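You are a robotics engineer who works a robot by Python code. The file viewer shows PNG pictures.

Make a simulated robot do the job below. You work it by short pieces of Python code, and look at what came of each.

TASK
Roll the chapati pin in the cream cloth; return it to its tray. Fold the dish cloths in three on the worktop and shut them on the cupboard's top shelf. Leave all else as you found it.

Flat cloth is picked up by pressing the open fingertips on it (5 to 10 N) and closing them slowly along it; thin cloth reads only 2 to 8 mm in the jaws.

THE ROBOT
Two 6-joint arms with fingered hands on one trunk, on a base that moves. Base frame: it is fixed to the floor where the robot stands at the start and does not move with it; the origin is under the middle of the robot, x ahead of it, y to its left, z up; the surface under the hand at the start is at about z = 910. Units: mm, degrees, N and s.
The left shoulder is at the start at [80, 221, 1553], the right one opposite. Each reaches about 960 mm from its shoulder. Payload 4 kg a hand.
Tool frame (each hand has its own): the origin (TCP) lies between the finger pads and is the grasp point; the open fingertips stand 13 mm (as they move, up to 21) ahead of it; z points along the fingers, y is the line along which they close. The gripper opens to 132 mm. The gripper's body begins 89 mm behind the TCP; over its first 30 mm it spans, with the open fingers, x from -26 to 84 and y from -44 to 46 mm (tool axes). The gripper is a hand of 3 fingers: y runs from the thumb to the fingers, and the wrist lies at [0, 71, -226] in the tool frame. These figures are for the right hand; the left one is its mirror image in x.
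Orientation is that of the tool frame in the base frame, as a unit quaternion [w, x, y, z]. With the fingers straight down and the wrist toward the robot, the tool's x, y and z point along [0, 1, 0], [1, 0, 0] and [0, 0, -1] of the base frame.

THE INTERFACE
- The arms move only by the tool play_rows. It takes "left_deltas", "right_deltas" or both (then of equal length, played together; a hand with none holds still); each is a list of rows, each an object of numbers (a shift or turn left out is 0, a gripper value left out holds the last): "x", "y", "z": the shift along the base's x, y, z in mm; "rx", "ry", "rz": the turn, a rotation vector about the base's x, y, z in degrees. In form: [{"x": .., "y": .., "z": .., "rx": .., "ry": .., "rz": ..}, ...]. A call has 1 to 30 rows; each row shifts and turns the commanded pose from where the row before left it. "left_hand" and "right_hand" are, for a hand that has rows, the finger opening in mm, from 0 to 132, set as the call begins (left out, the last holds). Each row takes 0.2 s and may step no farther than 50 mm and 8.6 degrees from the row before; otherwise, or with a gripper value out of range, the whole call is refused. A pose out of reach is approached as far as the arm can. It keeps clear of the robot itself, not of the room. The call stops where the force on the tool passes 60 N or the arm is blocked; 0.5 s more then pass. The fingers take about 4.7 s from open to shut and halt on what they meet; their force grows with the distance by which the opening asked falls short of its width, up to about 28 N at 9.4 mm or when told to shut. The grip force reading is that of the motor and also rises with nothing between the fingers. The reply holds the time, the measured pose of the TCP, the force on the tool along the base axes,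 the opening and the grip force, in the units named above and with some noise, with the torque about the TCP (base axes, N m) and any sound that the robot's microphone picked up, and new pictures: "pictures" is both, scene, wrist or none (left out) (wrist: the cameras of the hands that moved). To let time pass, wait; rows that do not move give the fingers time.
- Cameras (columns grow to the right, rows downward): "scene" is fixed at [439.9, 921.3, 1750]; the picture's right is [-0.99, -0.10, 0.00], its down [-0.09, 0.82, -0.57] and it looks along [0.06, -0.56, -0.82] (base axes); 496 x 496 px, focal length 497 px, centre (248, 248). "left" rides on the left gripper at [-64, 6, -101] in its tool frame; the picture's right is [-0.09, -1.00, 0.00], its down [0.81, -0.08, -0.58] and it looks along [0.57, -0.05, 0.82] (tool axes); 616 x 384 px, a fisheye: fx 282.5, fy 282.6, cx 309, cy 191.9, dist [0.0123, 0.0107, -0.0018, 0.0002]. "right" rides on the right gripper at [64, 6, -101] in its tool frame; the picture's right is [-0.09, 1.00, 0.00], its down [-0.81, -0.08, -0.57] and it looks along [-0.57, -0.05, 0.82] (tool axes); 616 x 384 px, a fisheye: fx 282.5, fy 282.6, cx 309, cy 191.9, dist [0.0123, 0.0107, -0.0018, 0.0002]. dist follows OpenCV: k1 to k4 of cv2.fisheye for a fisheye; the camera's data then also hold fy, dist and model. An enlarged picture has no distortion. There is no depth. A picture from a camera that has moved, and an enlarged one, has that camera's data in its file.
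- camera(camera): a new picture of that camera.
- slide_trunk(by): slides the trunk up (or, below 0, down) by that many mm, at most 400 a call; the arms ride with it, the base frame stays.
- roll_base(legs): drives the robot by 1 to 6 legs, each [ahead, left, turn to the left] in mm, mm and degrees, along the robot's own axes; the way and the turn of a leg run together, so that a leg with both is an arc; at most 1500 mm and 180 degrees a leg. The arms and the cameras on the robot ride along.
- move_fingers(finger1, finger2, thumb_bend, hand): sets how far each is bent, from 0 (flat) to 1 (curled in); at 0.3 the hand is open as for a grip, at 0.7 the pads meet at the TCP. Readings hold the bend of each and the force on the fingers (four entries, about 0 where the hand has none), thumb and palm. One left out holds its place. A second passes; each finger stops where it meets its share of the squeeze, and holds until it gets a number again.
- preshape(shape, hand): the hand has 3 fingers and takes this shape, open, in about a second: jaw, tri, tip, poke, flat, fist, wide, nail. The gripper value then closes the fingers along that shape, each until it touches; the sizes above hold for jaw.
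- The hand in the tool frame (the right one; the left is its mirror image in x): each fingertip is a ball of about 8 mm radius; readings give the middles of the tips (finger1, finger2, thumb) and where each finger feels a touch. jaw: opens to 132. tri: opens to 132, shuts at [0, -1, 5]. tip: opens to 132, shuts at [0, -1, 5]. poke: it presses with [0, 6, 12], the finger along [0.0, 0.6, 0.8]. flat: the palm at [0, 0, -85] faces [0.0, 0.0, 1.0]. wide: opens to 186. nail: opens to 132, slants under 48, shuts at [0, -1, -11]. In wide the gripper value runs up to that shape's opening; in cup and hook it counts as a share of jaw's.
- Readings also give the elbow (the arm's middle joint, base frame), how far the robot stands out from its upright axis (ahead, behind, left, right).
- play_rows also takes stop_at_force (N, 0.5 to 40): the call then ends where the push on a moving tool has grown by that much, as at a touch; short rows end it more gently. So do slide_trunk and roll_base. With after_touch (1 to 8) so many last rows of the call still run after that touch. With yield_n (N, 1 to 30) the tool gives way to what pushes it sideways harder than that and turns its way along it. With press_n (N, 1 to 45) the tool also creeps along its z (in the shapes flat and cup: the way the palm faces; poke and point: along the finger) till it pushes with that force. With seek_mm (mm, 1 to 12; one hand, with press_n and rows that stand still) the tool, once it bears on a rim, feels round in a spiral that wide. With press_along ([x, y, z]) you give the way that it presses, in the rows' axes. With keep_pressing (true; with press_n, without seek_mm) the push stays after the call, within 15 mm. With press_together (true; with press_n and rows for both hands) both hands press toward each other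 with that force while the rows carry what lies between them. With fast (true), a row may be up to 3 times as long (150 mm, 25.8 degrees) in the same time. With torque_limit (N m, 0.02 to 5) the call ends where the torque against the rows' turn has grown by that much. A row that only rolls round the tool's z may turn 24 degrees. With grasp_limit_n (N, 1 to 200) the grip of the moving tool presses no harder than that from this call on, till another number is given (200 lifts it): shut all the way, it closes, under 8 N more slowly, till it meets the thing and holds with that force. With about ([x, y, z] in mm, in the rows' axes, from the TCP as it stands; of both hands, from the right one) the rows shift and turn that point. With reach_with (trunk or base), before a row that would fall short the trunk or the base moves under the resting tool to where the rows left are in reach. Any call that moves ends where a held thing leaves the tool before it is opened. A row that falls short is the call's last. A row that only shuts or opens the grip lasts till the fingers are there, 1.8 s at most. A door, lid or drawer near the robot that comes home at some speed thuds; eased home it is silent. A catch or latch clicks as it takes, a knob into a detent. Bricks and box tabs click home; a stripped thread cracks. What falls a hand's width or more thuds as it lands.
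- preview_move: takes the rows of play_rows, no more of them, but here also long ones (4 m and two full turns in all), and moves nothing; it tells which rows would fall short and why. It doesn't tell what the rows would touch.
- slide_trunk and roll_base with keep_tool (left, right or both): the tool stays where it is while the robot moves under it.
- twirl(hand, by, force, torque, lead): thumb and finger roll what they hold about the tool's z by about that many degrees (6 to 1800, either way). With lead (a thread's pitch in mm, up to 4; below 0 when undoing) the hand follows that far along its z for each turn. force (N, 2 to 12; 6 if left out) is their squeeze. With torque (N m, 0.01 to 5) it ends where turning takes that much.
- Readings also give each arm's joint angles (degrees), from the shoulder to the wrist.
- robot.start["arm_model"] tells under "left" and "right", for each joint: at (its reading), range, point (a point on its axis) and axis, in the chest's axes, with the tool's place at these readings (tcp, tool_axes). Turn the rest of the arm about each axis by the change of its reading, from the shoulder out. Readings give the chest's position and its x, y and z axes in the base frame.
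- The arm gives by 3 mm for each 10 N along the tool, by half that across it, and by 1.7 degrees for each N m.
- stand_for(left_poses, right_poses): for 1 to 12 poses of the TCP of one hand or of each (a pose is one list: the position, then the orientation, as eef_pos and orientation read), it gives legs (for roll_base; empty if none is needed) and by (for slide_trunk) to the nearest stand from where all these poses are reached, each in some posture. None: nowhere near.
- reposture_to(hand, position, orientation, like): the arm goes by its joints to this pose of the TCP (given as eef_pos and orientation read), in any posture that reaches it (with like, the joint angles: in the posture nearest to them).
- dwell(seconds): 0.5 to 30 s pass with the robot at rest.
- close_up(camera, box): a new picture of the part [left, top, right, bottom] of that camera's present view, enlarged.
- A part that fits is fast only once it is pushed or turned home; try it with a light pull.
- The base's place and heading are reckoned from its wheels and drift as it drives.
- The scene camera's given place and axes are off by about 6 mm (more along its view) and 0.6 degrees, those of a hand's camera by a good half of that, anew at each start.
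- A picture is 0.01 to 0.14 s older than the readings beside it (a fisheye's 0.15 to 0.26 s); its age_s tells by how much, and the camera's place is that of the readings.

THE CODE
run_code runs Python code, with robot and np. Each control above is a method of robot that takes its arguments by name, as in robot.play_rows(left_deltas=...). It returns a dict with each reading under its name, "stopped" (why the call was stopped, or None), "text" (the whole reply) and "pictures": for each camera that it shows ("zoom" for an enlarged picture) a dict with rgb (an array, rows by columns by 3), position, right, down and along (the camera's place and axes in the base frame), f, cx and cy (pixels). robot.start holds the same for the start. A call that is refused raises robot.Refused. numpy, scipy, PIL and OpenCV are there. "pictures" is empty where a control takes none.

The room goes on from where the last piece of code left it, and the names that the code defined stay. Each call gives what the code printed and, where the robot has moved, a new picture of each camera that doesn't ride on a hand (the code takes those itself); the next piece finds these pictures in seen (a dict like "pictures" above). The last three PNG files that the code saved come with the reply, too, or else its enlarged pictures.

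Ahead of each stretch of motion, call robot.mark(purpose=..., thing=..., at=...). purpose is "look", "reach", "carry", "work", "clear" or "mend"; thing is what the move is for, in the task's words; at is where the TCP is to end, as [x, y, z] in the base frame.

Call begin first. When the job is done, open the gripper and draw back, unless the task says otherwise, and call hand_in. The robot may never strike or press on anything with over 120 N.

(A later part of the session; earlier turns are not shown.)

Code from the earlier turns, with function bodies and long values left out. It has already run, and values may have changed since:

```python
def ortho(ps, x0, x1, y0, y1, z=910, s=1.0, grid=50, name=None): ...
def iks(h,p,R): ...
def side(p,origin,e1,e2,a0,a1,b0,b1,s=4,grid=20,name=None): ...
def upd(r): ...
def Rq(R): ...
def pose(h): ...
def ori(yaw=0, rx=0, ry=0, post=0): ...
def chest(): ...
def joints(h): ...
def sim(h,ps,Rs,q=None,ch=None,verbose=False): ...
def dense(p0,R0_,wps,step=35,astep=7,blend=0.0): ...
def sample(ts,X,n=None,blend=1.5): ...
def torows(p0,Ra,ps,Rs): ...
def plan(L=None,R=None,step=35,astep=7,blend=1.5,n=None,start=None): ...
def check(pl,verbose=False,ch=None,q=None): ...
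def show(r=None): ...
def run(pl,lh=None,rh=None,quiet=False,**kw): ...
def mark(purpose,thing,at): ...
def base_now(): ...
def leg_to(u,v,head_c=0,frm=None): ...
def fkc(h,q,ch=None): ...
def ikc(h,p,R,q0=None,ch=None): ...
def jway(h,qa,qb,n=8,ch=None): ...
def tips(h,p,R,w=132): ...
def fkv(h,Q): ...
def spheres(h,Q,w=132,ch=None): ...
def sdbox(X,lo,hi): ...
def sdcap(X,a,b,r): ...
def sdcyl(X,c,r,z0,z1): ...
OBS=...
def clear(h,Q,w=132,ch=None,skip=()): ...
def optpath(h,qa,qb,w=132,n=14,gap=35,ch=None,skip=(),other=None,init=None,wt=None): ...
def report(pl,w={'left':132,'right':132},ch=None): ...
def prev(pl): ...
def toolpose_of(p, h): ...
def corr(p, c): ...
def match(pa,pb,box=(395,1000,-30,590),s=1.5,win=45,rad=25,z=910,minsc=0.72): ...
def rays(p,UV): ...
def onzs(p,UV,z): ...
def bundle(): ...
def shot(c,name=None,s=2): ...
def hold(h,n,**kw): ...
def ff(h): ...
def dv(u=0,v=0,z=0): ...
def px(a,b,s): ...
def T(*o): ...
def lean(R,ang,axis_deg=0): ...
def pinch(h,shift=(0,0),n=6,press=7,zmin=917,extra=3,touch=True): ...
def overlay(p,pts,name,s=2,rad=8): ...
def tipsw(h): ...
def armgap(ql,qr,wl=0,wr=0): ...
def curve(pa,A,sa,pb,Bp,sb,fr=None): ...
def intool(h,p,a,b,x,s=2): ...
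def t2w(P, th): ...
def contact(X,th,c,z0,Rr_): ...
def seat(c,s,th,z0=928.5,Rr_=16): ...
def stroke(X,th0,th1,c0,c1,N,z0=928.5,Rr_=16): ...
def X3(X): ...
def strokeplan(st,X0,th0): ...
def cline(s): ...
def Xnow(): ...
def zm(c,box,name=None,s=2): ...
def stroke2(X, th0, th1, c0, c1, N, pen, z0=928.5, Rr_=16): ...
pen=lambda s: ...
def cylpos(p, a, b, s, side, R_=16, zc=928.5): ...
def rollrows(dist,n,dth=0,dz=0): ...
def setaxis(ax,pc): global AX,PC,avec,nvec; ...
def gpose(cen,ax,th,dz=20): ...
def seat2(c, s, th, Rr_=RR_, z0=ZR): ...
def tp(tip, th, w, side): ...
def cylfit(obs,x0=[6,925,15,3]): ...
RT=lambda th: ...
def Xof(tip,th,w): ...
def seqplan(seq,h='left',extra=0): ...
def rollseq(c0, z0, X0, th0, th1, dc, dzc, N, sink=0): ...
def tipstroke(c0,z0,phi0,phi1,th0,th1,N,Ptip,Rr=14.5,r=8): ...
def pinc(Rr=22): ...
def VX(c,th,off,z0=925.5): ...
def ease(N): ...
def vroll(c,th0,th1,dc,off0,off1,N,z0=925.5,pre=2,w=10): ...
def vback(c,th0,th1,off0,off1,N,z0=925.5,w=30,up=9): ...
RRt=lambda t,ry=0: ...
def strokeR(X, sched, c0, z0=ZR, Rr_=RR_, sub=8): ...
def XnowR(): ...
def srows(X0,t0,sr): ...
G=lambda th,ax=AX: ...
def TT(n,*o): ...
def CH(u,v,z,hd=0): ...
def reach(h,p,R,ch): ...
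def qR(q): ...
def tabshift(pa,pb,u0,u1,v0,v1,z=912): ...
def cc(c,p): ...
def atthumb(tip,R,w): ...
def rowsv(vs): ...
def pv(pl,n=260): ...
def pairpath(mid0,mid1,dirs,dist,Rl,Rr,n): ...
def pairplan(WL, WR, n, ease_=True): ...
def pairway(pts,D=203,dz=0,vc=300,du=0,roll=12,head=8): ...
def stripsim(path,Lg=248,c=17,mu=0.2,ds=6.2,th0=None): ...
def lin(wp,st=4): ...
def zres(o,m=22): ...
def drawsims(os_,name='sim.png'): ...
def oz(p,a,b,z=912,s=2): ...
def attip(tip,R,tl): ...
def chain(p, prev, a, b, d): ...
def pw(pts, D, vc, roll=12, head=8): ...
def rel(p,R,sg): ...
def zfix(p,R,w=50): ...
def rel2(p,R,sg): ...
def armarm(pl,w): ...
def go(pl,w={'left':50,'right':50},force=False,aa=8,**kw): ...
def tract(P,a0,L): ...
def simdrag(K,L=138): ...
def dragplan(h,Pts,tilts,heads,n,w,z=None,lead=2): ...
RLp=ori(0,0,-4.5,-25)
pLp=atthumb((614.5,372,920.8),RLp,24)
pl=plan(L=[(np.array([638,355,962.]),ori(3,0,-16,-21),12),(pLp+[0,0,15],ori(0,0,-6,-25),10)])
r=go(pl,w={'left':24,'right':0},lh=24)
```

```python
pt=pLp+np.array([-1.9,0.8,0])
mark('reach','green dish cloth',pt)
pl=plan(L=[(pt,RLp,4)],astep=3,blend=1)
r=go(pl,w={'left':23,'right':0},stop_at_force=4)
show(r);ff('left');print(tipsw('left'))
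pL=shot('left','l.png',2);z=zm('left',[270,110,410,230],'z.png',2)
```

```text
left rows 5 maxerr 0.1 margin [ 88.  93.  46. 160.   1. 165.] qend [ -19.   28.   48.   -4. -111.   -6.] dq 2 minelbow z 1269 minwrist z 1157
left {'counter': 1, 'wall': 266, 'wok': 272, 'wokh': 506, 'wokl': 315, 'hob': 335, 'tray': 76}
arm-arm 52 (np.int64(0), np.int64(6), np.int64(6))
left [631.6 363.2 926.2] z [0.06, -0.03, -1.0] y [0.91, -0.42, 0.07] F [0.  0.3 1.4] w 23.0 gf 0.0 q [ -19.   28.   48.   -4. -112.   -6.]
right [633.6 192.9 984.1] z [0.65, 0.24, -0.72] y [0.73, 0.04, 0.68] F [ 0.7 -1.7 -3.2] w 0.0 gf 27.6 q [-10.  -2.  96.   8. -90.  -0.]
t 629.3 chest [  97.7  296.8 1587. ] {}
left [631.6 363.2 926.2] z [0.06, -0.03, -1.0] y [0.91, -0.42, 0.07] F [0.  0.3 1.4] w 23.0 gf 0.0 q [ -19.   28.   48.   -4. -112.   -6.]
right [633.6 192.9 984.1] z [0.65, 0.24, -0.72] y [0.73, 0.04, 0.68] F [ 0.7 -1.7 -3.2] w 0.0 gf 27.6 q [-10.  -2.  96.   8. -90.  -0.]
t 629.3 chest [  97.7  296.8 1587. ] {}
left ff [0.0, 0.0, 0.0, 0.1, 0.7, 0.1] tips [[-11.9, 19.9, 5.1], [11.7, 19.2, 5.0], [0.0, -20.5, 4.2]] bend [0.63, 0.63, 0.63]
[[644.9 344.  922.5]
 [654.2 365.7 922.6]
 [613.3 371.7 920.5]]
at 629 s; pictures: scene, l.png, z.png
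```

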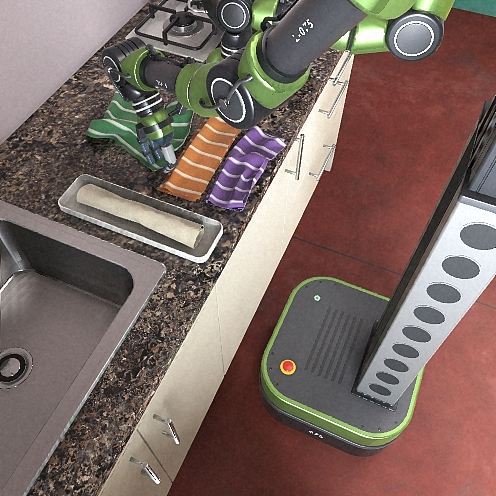

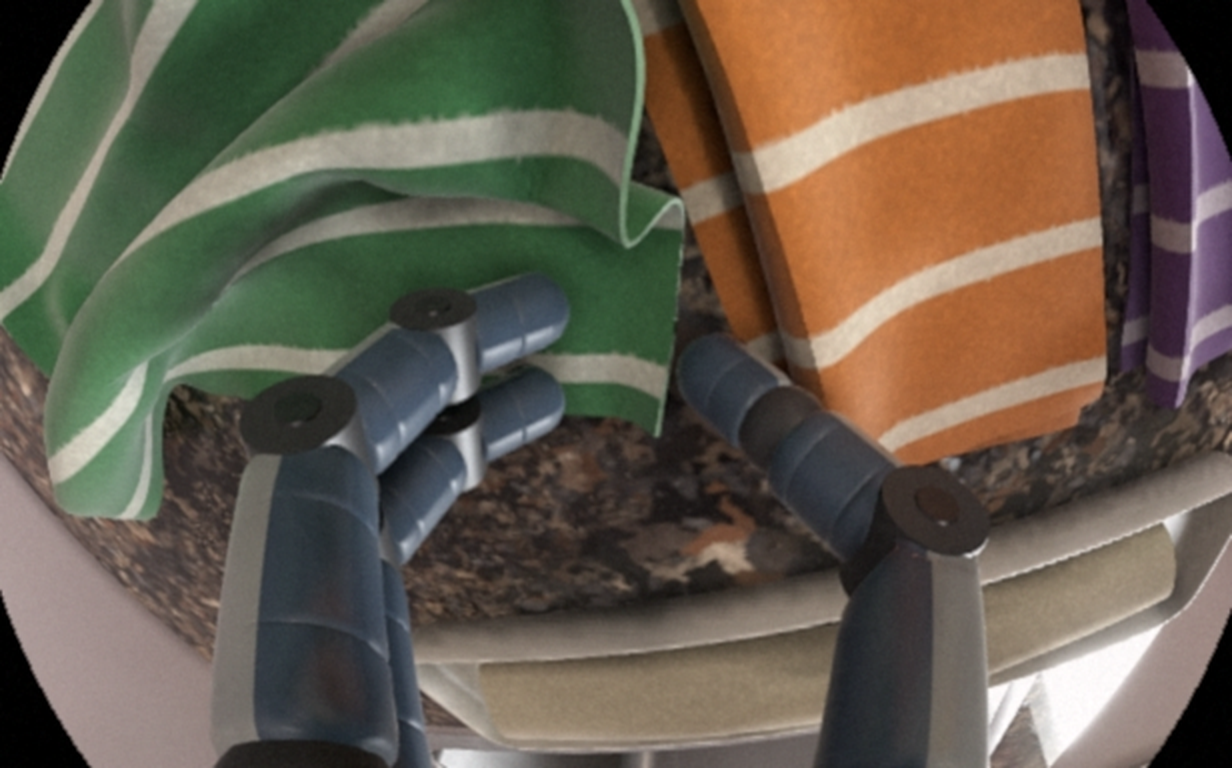

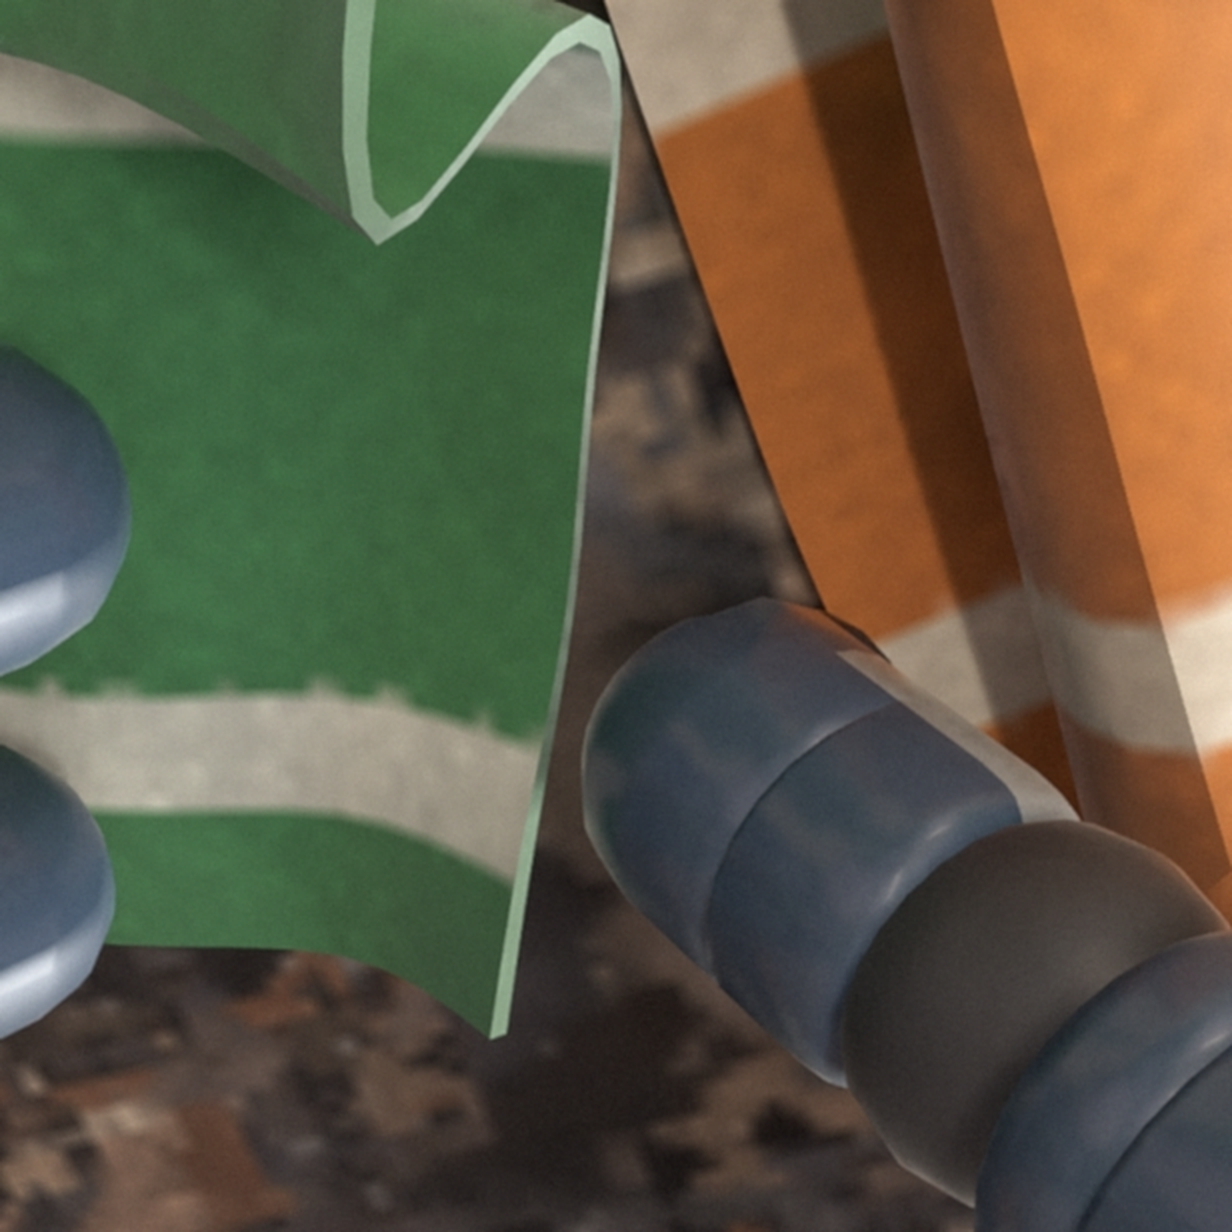

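```python
mark('reach','green dish cloth',pose('left')[0])
r=hold('left',7,left_hand=0,press_n=5)
show(r);ff('left');print(tipsw('left'))
pL=shot('left','l.png',2);z=zm('left',[250,110,390,230],'z.png',2)
```

```text
left [632.2 363.6 927.2] z [0.07, -0.03, -1.0] y [0.91, -0.42, 0.07] F [0.5 0.4 4. ] w 0.0 gf 27.7 q [ -19.   28.   48.   -4. -112.   -6.]
right [634.  192.6 984.6] z [0.65, 0.24, -0.72] y [0.73, 0.04, 0.68] F [-0.1 -1.8 -3.3] w 0.0 gf 28.1 q [-10.  -2.  96.   8. -90.  -0.]
t 631.9 chest [  97.1  296.8 1586.9] {}
left ff [0.1, 0.0, 0.1, 0.0, 0.0, 0.0] tips [[-12.0, 3.5, 6.1], [12.3, 2.4, 4.1], [-0.5, -3.4, 3.4]] bend [0.72, 0.72, 0.7]
[[630.7 351.1 921.4]
 [639.8 373.7 923.3]
 [629.1 364.5 923.6]]
at 632 s; pictures: scene, l.png, z.png
```

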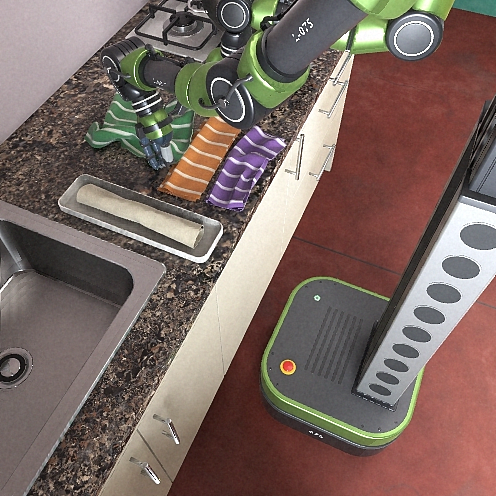

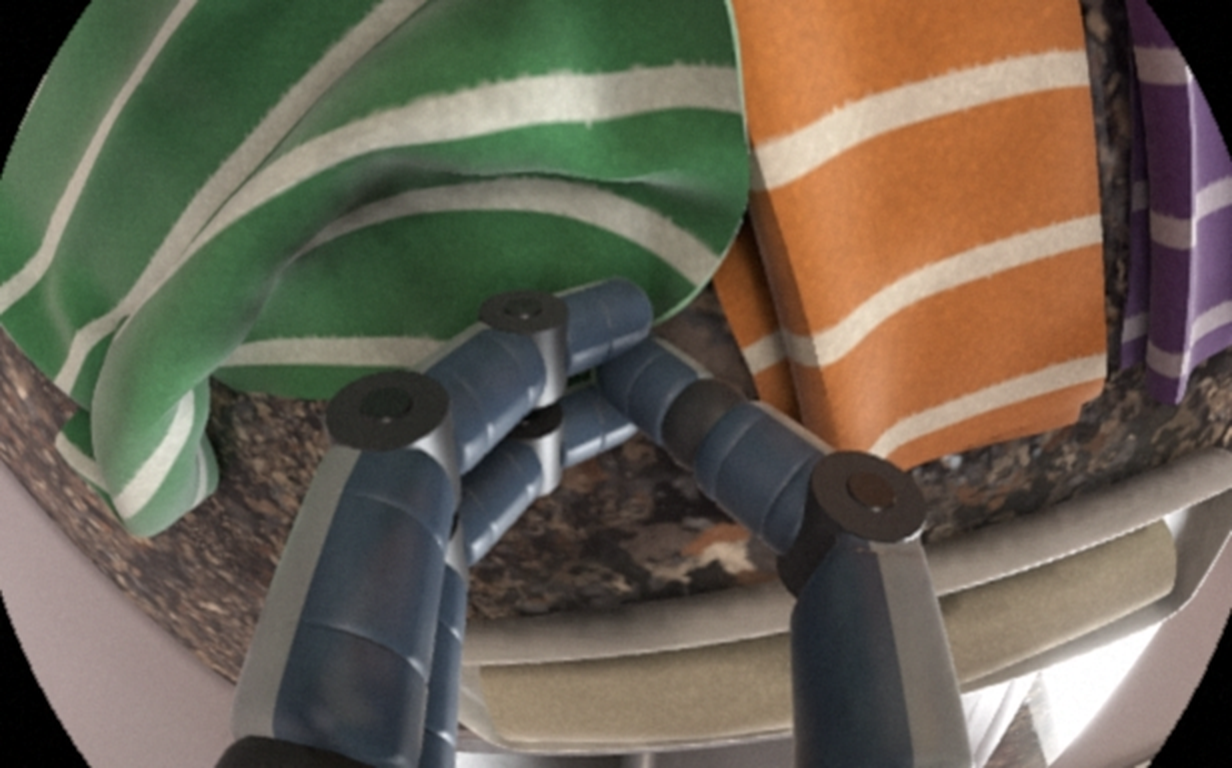

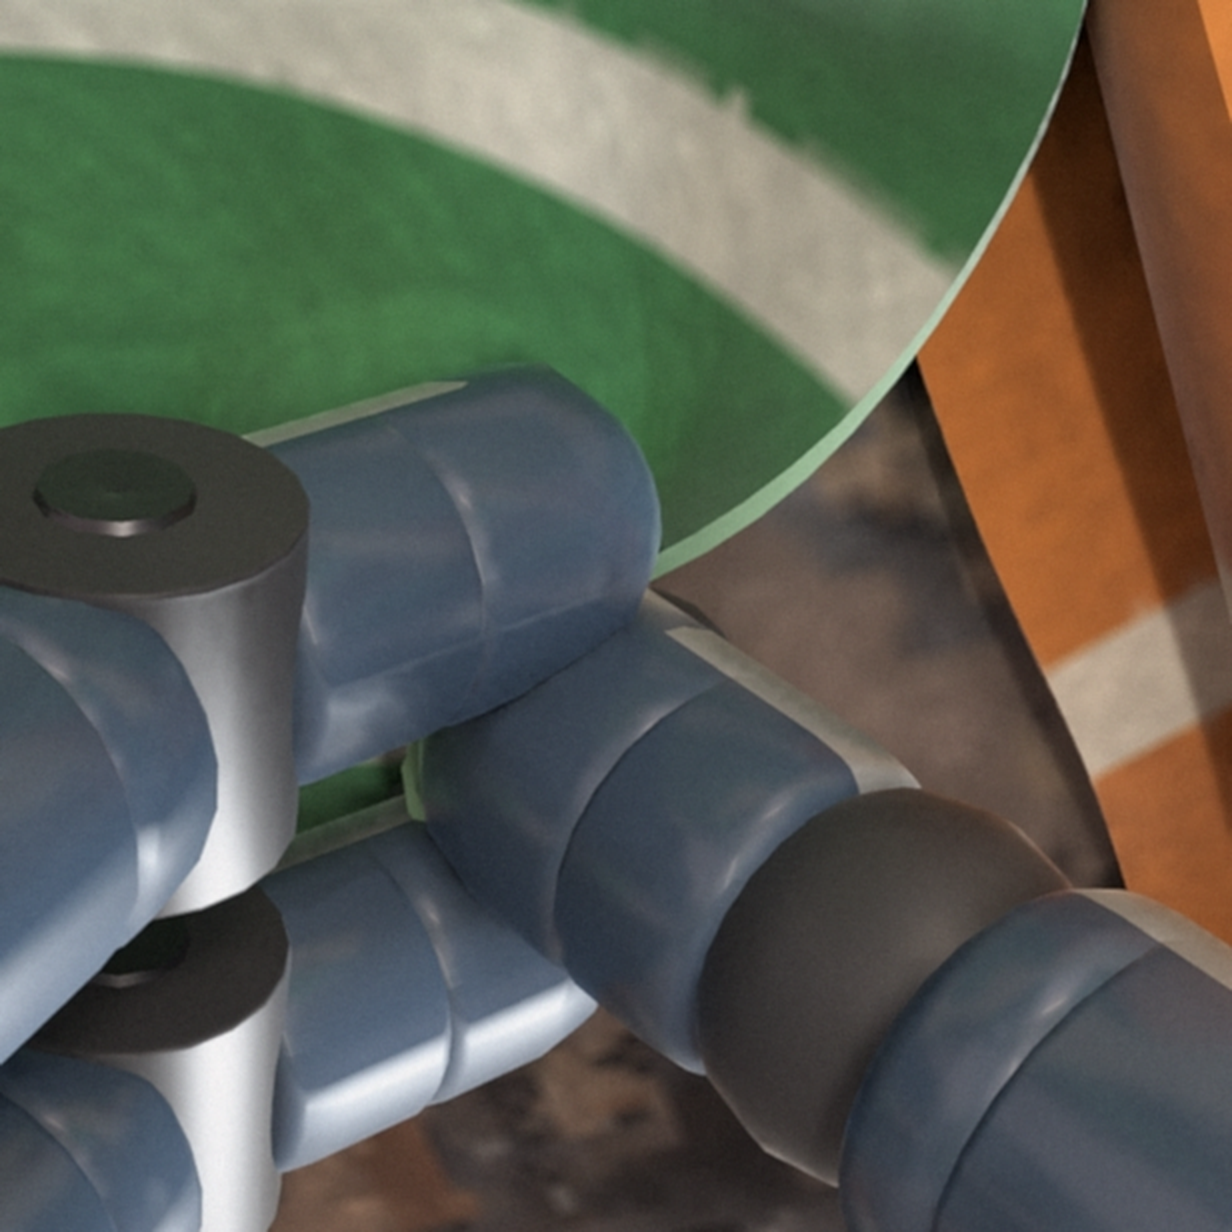

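```python
D=212;vc=297
WL,WR=pw([(634,990,634,990,43)],D,vc)
pl0,Rl0=pose('left');pr0,Rr0=pose('right')
WL=[(pl0+np.array([0,8,22]),ori(4,0,-16,-20))]+WL
WR=[(pr0+np.array([0,-1,2]),ori(-12,0,-44,16))]+WR
pl=pairplan(WL,WR,10)
mark('work','green dish cloth',WL[-1][0])
r=go(pl,w={'left':0,'right':0})
show(r);ff('left');ff('right')
pS=shot('scene');z=zm('scene',[60,70,260,230],'s.png',2);pL=shot('left','l.png',2);pR=shot('right','r.png',2)
```

```text
left rows 10 maxerr 0.1 margin [ 88.  64.  47. 157.   3. 158.] qend [-13.  -2.  97.   7. -90.  14.] dq 8 minelbow z 1212 minwrist z 1160
right rows 10 maxerr 0.1 margin [ 93.  64.  51. 156.  24. 157.] qend [-14.  -2.  96.   7. -91.  15.] dq 2 minelbow z 1211 minwrist z 1195
left {'counter': 4, 'wall': 268, 'wok': 271, 'wokh': 506, 'wokl': 318, 'hob': 335, 'tray': 62}
right {'counter': 57, 'wall': 363, 'wok': 109, 'wokh': 296, 'wokl': 224, 'hob': 187, 'tray': 239}
arm-arm 48 (np.int64(3), np.int64(6), np.int64(6))
left [633.2 403.3 988.2] z [0.68, -0.1, -0.73] y [0.73, 0.11, 0.67] F [-0.5 -3.1 -1.7] w 0.0 gf 28.2 q [-14.  -2.  97.   7. -90.  15.]
right [634.  191.3 990. ] z [0.68, 0.09, -0.73] y [0.74, -0.11, 0.67] F [ 0.6 -1.1 -3.7] w 0.0 gf 28.2 q [-14.  -2.  97.   7. -90.  15.]
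t 634.6 chest [  96.6  297.4 1587. ] {}
left [633.2 403.3 988.2] z [0.68, -0.1, -0.73] y [0.73, 0.11, 0.67] F [-0.5 -3.1 -1.7] w 0.0 gf 28.2 q [-14.  -2.  97.   7. -90.  15.]
right [634.  191.3 990. ] z [0.68, 0.09, -0.73] y [0.74, -0.11, 0.67] F [ 0.6 -1.1 -3.7] w 0.0 gf 28.2 q [-14.  -2.  97.   7. -90.  15.]
t 634.6 chest [  96.6  297.4 1587. ] {}
left ff [0.1, 0.1, 0.1, 0.0, 0.1, 0.0] tips [[-12.6, 1.6, 5.1], [12.3, 2.4, 4.1], [0.2, -1.9, 2.4]] bend [0.72, 0.73, 0.7]
right ff [0.0, 0.0, 0.0, 0.0, 0.0, 0.0] tips [[12.2, 3.4, 4.7], [-11.4, 1.1, 3.9], [-0.2, 1.5, 2.0]] bend [0.71, 0.73, 0.7]
at 635 s; pictures: scene, s.png, l.png, r.png
```

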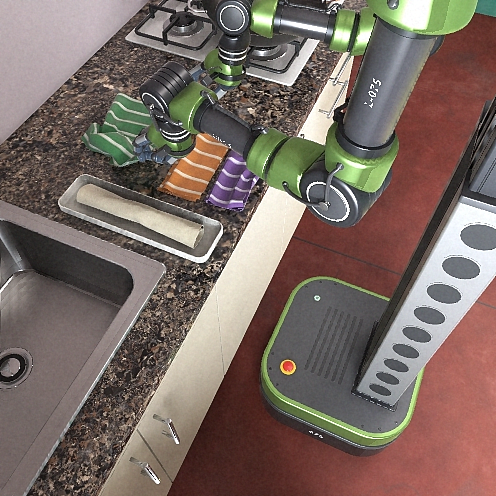

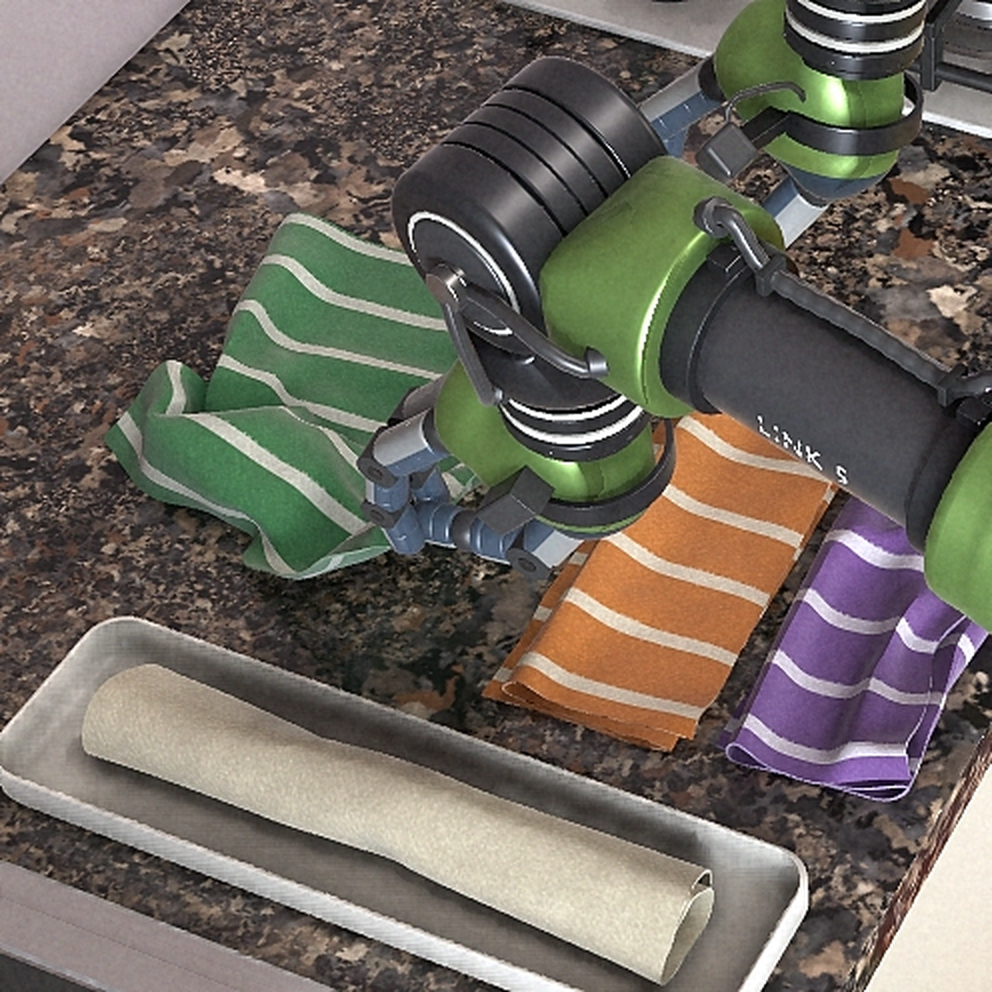

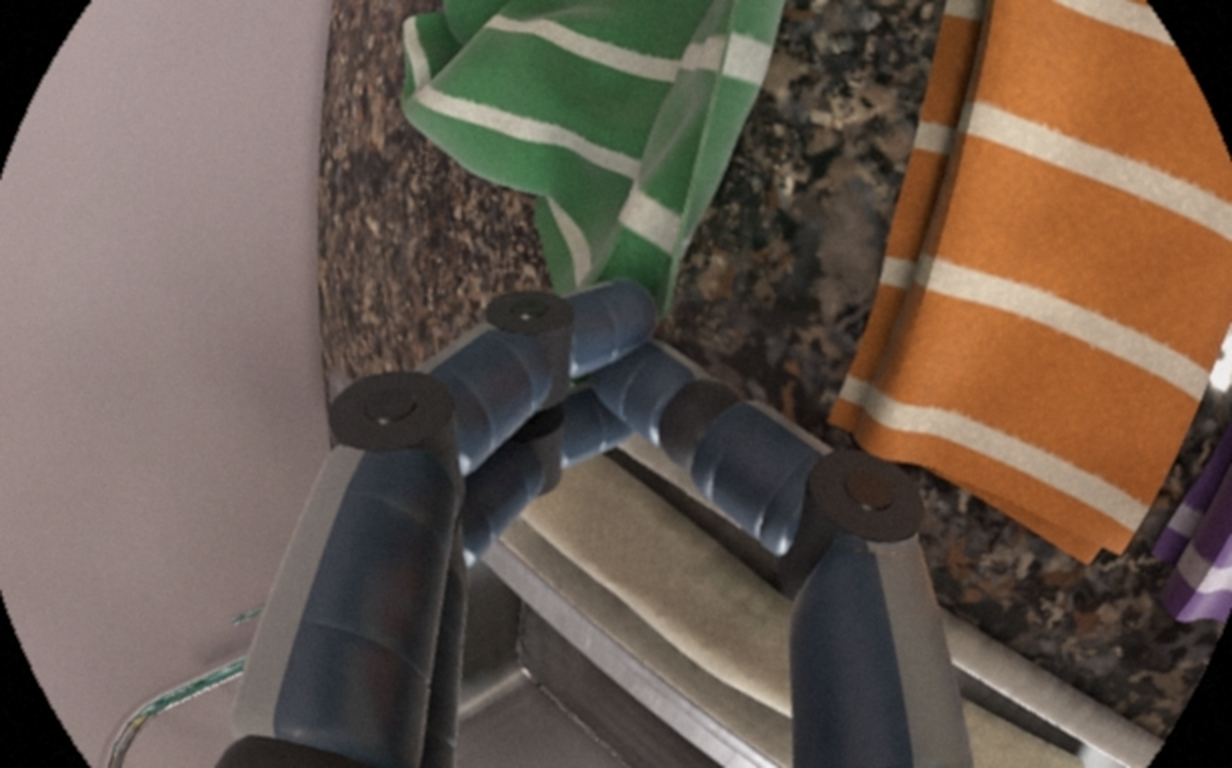

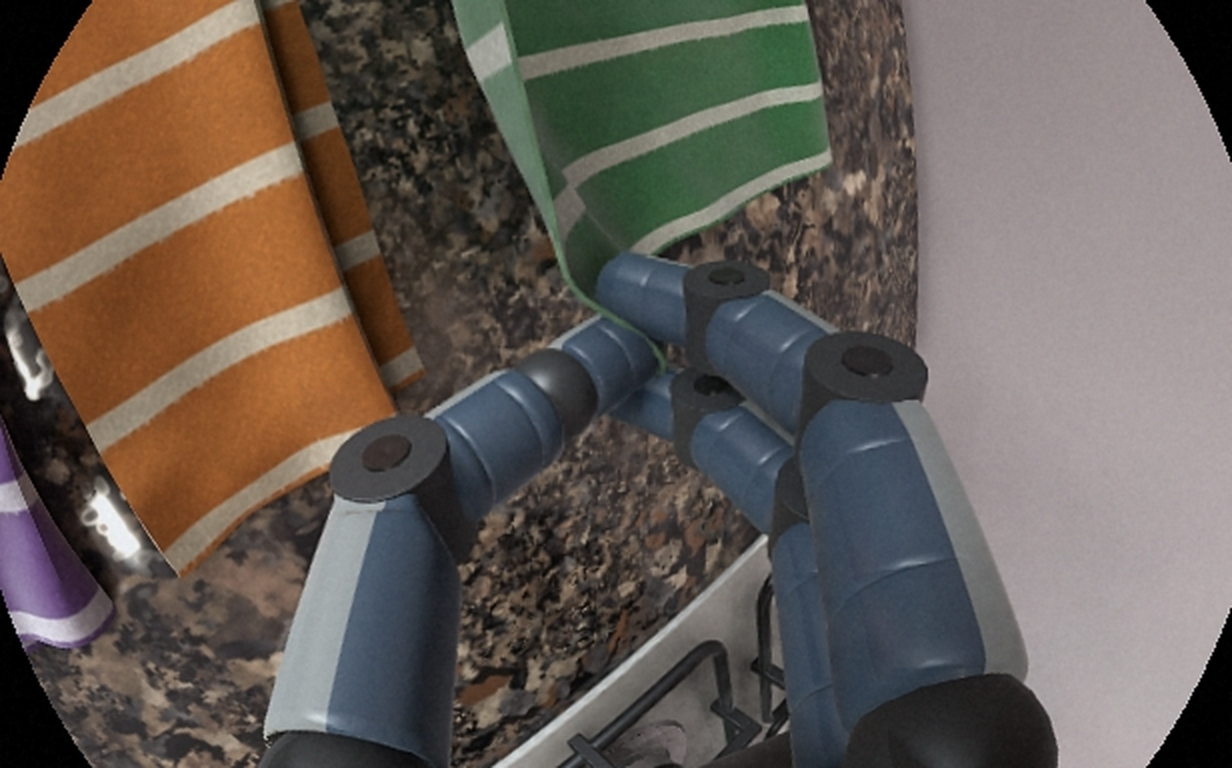

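```python
D=209;vc=297
WL,WR=pw([(660,1050,660,1050,52),(715,1120,715,1120,61),(770,1180,770,1180,68),(805,1208,805,1208,71)],D,vc)
pl=pairplan(WL,WR,13)
mark('work','green dish cloth',WL[-1][0])
r=go(pl,w={'left':0,'right':0})
if r is not None:
    ff('left');ff('right')
    pS=shot('scene');z=zm('scene',[20,20,240,220],'s.png',2);pL=shot('left','l.png',2);pR=shot('right','r.png',2)
```

```text
left rows 13 maxerr 0.1 margin [ 94.  63.  41. 157.  25. 158.] qend [ -9.  14. 102.   7. -84.  10.] dq 3 minelbow z 1211 minwrist z 1205
right rows 13 maxerr 0.1 margin [ 93.  63.  41. 157.  25. 157.] qend [-10.  14. 102.   7. -84.  10.] dq 2 minelbow z 1211 minwrist z 1207
left {'counter': 68, 'wall': 195, 'wok': 317, 'wokh': 541, 'wokl': 397, 'hob': 390, 'tray': 67}
right {'counter': 69, 'wall': 195, 'wok': 125, 'wokh': 294, 'wokl': 207, 'hob': 205, 'tray': 242}
arm-arm 62 (np.int64(1), np.int64(6), np.int64(6))
left [ 805.2  401.7 1207.5] z [0.94, -0.13, -0.33] y [0.35, 0.16, 0.92] F [-0.8 -3.2 -3. ] w 0.0 gf 28.6 q [-10.  13. 103.   7. -84.  10.]
right [ 804.8  192.7 1207.7] z [0.94, 0.13, -0.33] y [0.35, -0.16, 0.92] F [ 0.4 -2.8 -5.4] w 0.0 gf 27.5 q [-10.  13. 103.   7. -84.  10.]
t 637.8 chest [  98.   297.3 1587. ] {}
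left ff [0.1, 0.0, 0.0, 0.1, 0.0, 0.1] tips [[-11.6, 2.0, 7.3], [12.3, 2.4, 4.1], [0.2, -1.9, 2.4]] bend [0.72, 0.73, 0.7]
right ff [0.0, 0.0, 0.0, 0.1, 0.0, 0.1] tips [[12.2, 3.4, 4.7], [-11.4, 1.1, 3.9], [-0.2, 1.5, 2.0]] bend [0.72, 0.73, 0.7]
at 641 s; pictures: scene, s.png, l.png, r.png
```

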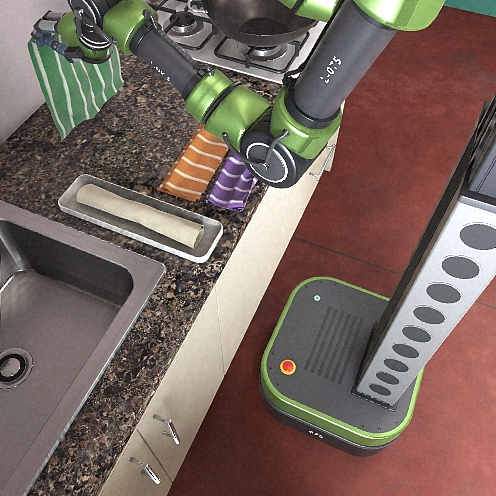

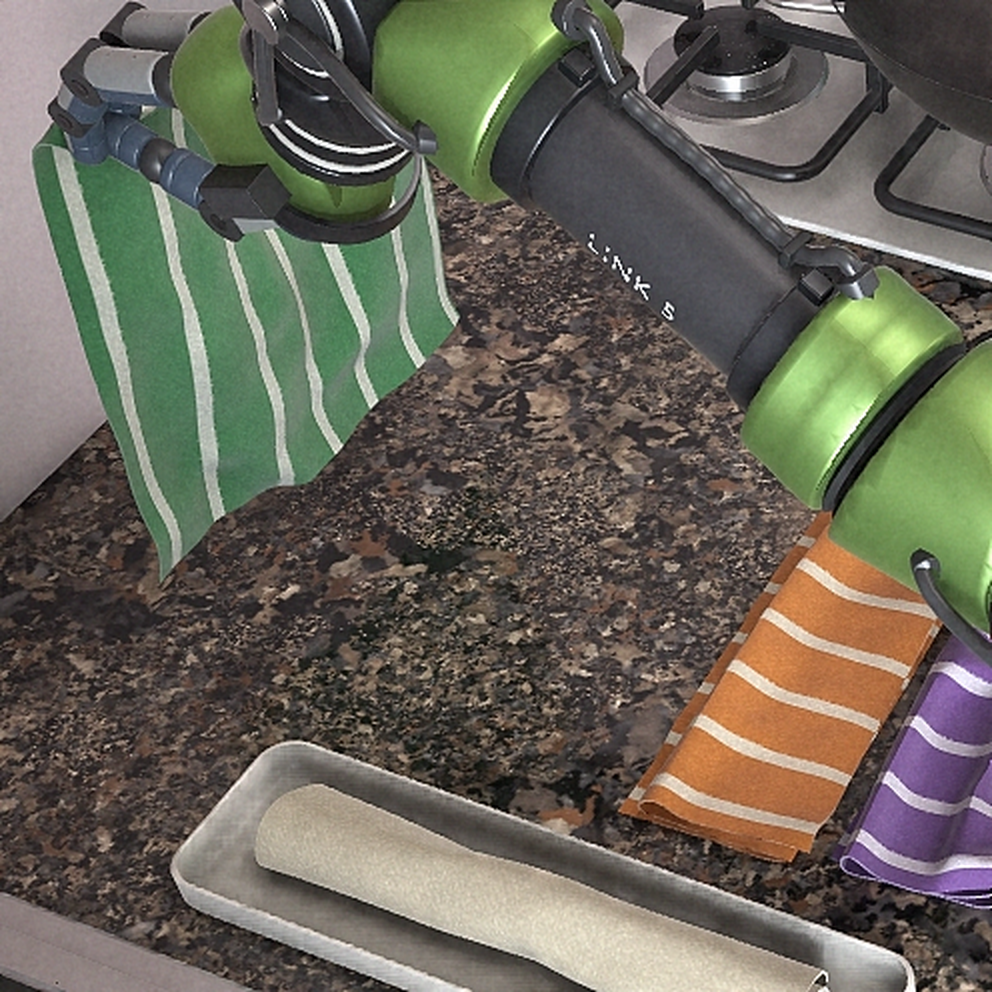

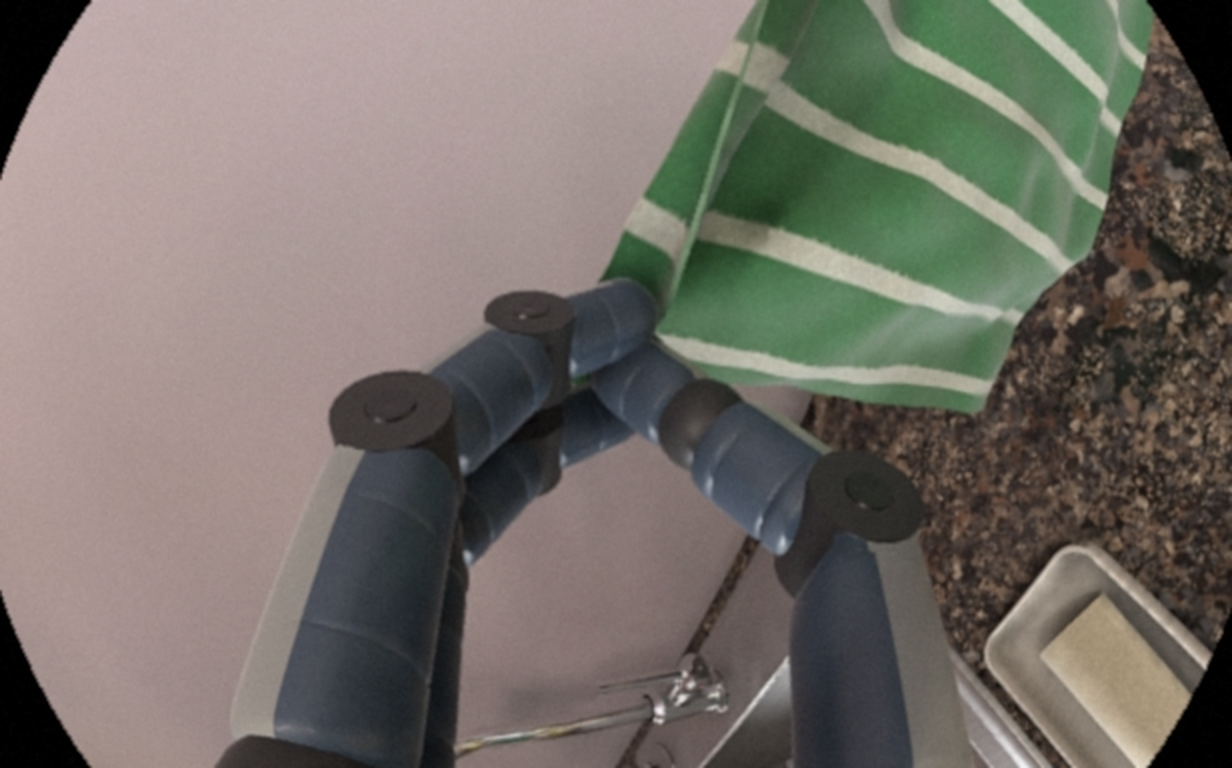

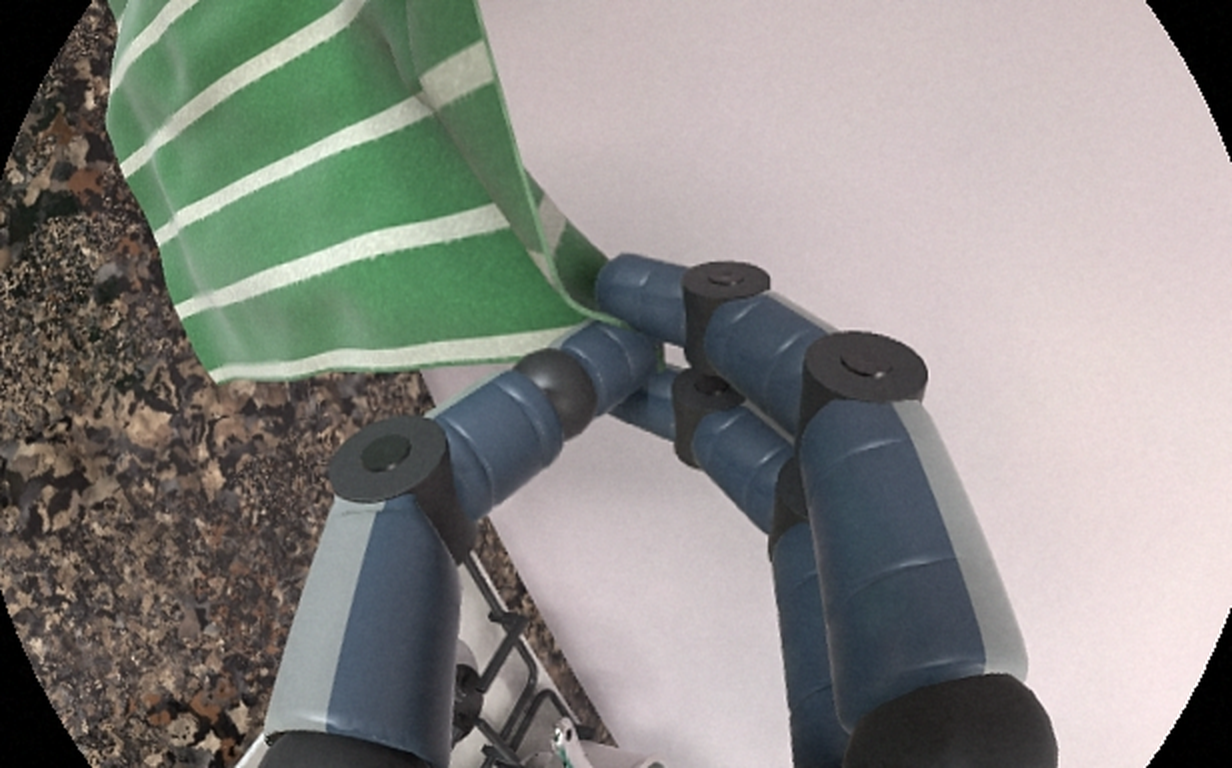

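```python
TT('BL',(z,162,584,2),(pL,975,412,2))
TT('BR',(z,460,320,2),(pR,215,382,2))
TT('S1',(z,176,562,2),(pL,990,387,2))
TT('S2',(z,217,517,2),(pL,1021,317,2))
TT('S3',(z,288,485,2),(pL,1068,266,2))
TT('S4',(z,340,450,2),(pL,1104,203,2),(pR,124,170,2))
TT('S5',(z,374,402,2),(pR,157,238,2))
TT('S6',(z,421,364,2),(pR,178,311,2))
```

```text
BL [843.9 432.8 972.4] [2. 2.]
BR [830.4 184.9 961.2] [3.9 3.9]
S1 [844.5 417.4 972.8] [3.8 3.8]
S2 [849.2 377.7 967.9] [4.7 4.7]
S3 [834.3 341.9 966.9] [2.6 2.6]
S4 [828.4 304.3 962.6] [3.4 1.2 2.4]
S5 [833.1 265.6 963.3] [3.3 3.3]
S6 [828.5 227.2 962.2] [3.6 3.6]
at 641 s; pictures: none, as the robot has not moved
```

```python
uh=805;D=209;vc=297
pts=[(uh+14,1172,68,0),(uh-18,1120,62,2),(uh-70,1062,55,4),(uh-132,1008,48,6),(uh-190,972,43,7)]
WL,WR=pw([(a,b,a,b,t,d) for a,b,t,d in pts],D,vc)
pl=pairplan(WL,WR,17)
mark('work','green dish cloth',WL[-1][0])
r=go(pl,w={'left':0,'right':0})
if r is not None:
    ff('left');ff('right')
    pS=shot('scene');z=zm('scene',[60,70,240,220],'s.png',2);pL=shot('left','l.png',2);pR=shot('right','r.png',2)
```

```text
left rows 17 maxerr 0.2 margin [ 94.  61.  46. 157.  27. 158.] qend [-13.  -5.  97.   7. -88.  14.] dq 2 minelbow z 1211 minwrist z 1184
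right rows 17 maxerr 0.2 margin [ 91.  62.  47. 157.  28. 155.] qend [-16.  -4.  96.   7. -87.  17.] dq 2 minelbow z 1210 minwrist z 1184
left {'counter': 44, 'wall': 179, 'wok': 321, 'wokh': 542, 'wokl': 379, 'hob': 389, 'tray': 46}
right {'counter': 44, 'wall': 179, 'wok': 129, 'wokh': 293, 'wokl': 196, 'hob': 203, 'tray': 223}
arm-arm 59 (np.int64(16), np.int64(6), np.int64(6))
left [614.5 408.2 972.1] z [0.67, -0.09, -0.73] y [0.74, 0.1, 0.66] F [-0.3 -2.1 -1.7] w 0.0 gf 27.8 q [-14.  -5.  97.   7. -88.  15.]
right [614.3 199.4 972.8] z [0.68, 0.1, -0.73] y [0.74, -0.11, 0.67] F [ 1.  -1.1 -3.3] w 0.0 gf 28.0 q [-16.  -5.  97.   7. -87.  17.]
t 645.0 chest [  96.2  297.4 1587. ] {}
left ff [0.1, 0.0, 0.0, 0.0, 0.0, 0.0] tips [[-11.9, -1.4, 4.0], [12.3, 2.4, 4.1], [0.2, -1.9, 2.4]] bend [0.73, 0.72, 0.7]
right ff [0.0, 0.1, 0.0, 0.0, 0.1, 0.0] tips [[12.1, 3.3, 5.2], [-12.0, 0.2, 3.0], [-0.2, 1.5, 2.0]] bend [0.72, 0.73, 0.7]
at 645 s; pictures: scene, s.png, l.png, r.png
```

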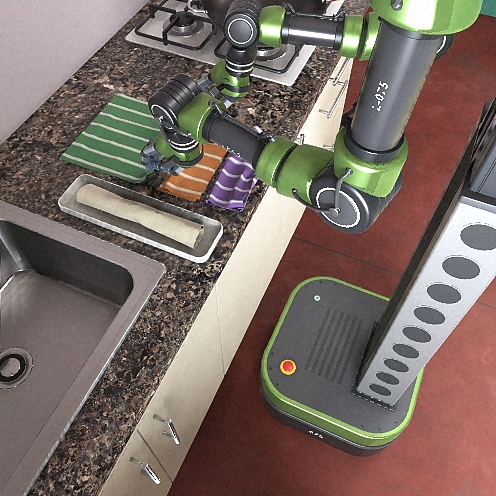

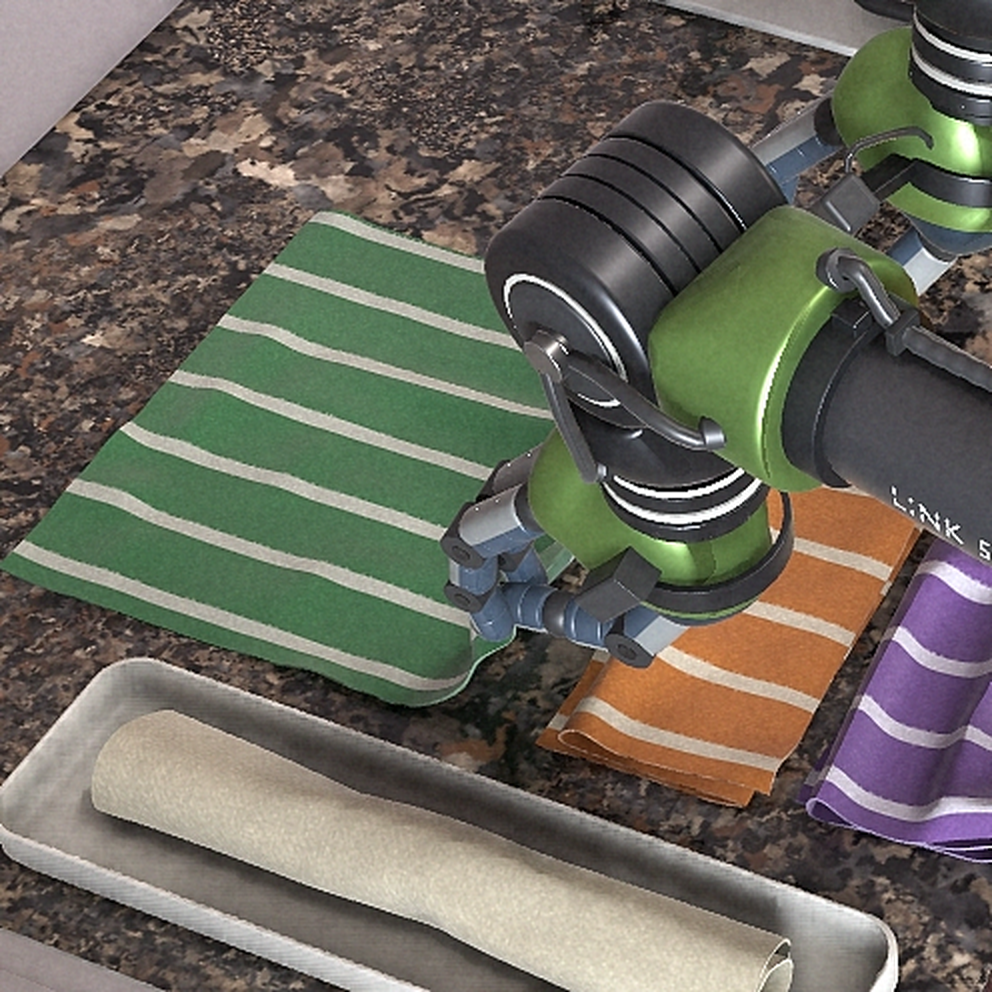

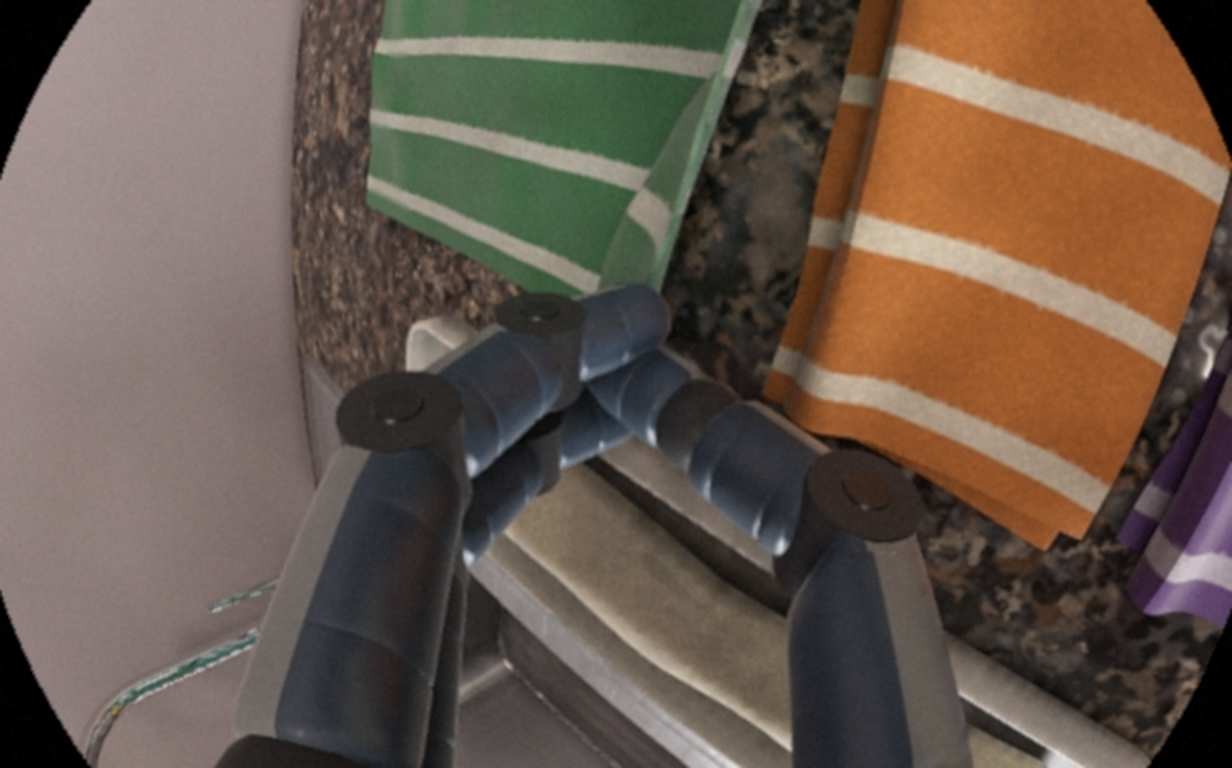

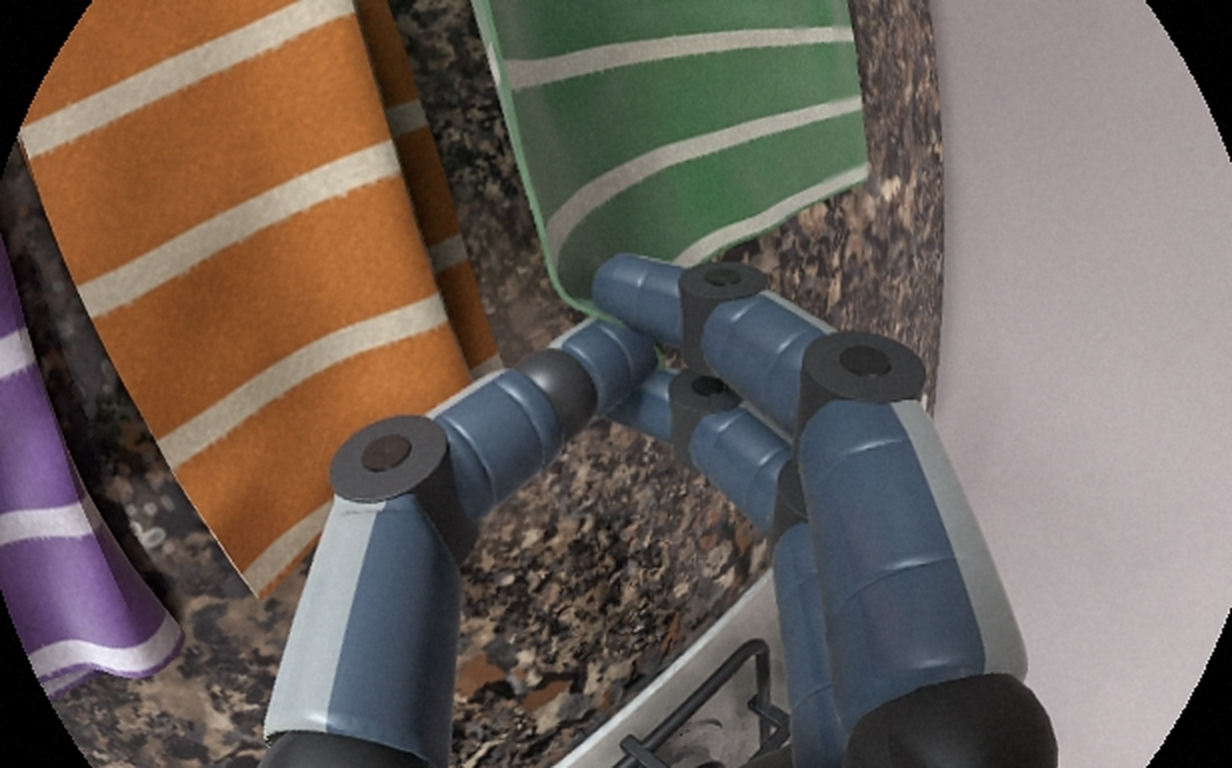

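```python
print('FL',oz(z,1,566,914),oz(pL,366,204,914)); TT('FL',(z,1,566,2),(pL,366,204,2))
print('FR',oz(z,320,209,914),oz(pR,868,178,914)); TT('FR',(z,320,209,2),(pR,868,178,2))
for a,b in [(15,547),(70,485),(123,428),(170,378),(220,321),(266,269),(313,217)]: print(oz(z,a,b,914))
print('left side',oz(z,200,640,914),oz(z,400,703,914))
ortho([pS],560,900,120,480,z=914,s=2.4,name='o.png')
zl=zm('left',[260,120,380,230],'zl.png',2);zr=zm('right',[260,110,380,220],'zr.png',2)
```

```text
FL [855. 434. 914.] [856. 433. 914.]
FL [856.1 433.6 913.5] [0.3 0.3]
FR [860. 182. 914.] [859. 182. 914.]
FR [860.  181.8 913.9] [0.2 0.2]
[857. 423. 914.]
[858. 382. 914.]
[858. 343. 914.]
[857. 308. 914.]
[858. 267. 914.]
[859. 228. 914.]
[860. 188. 914.]
left side [756. 435. 914.] [663. 431. 914.]
at 645 s; pictures: o.png, zl.png, zr.png
```

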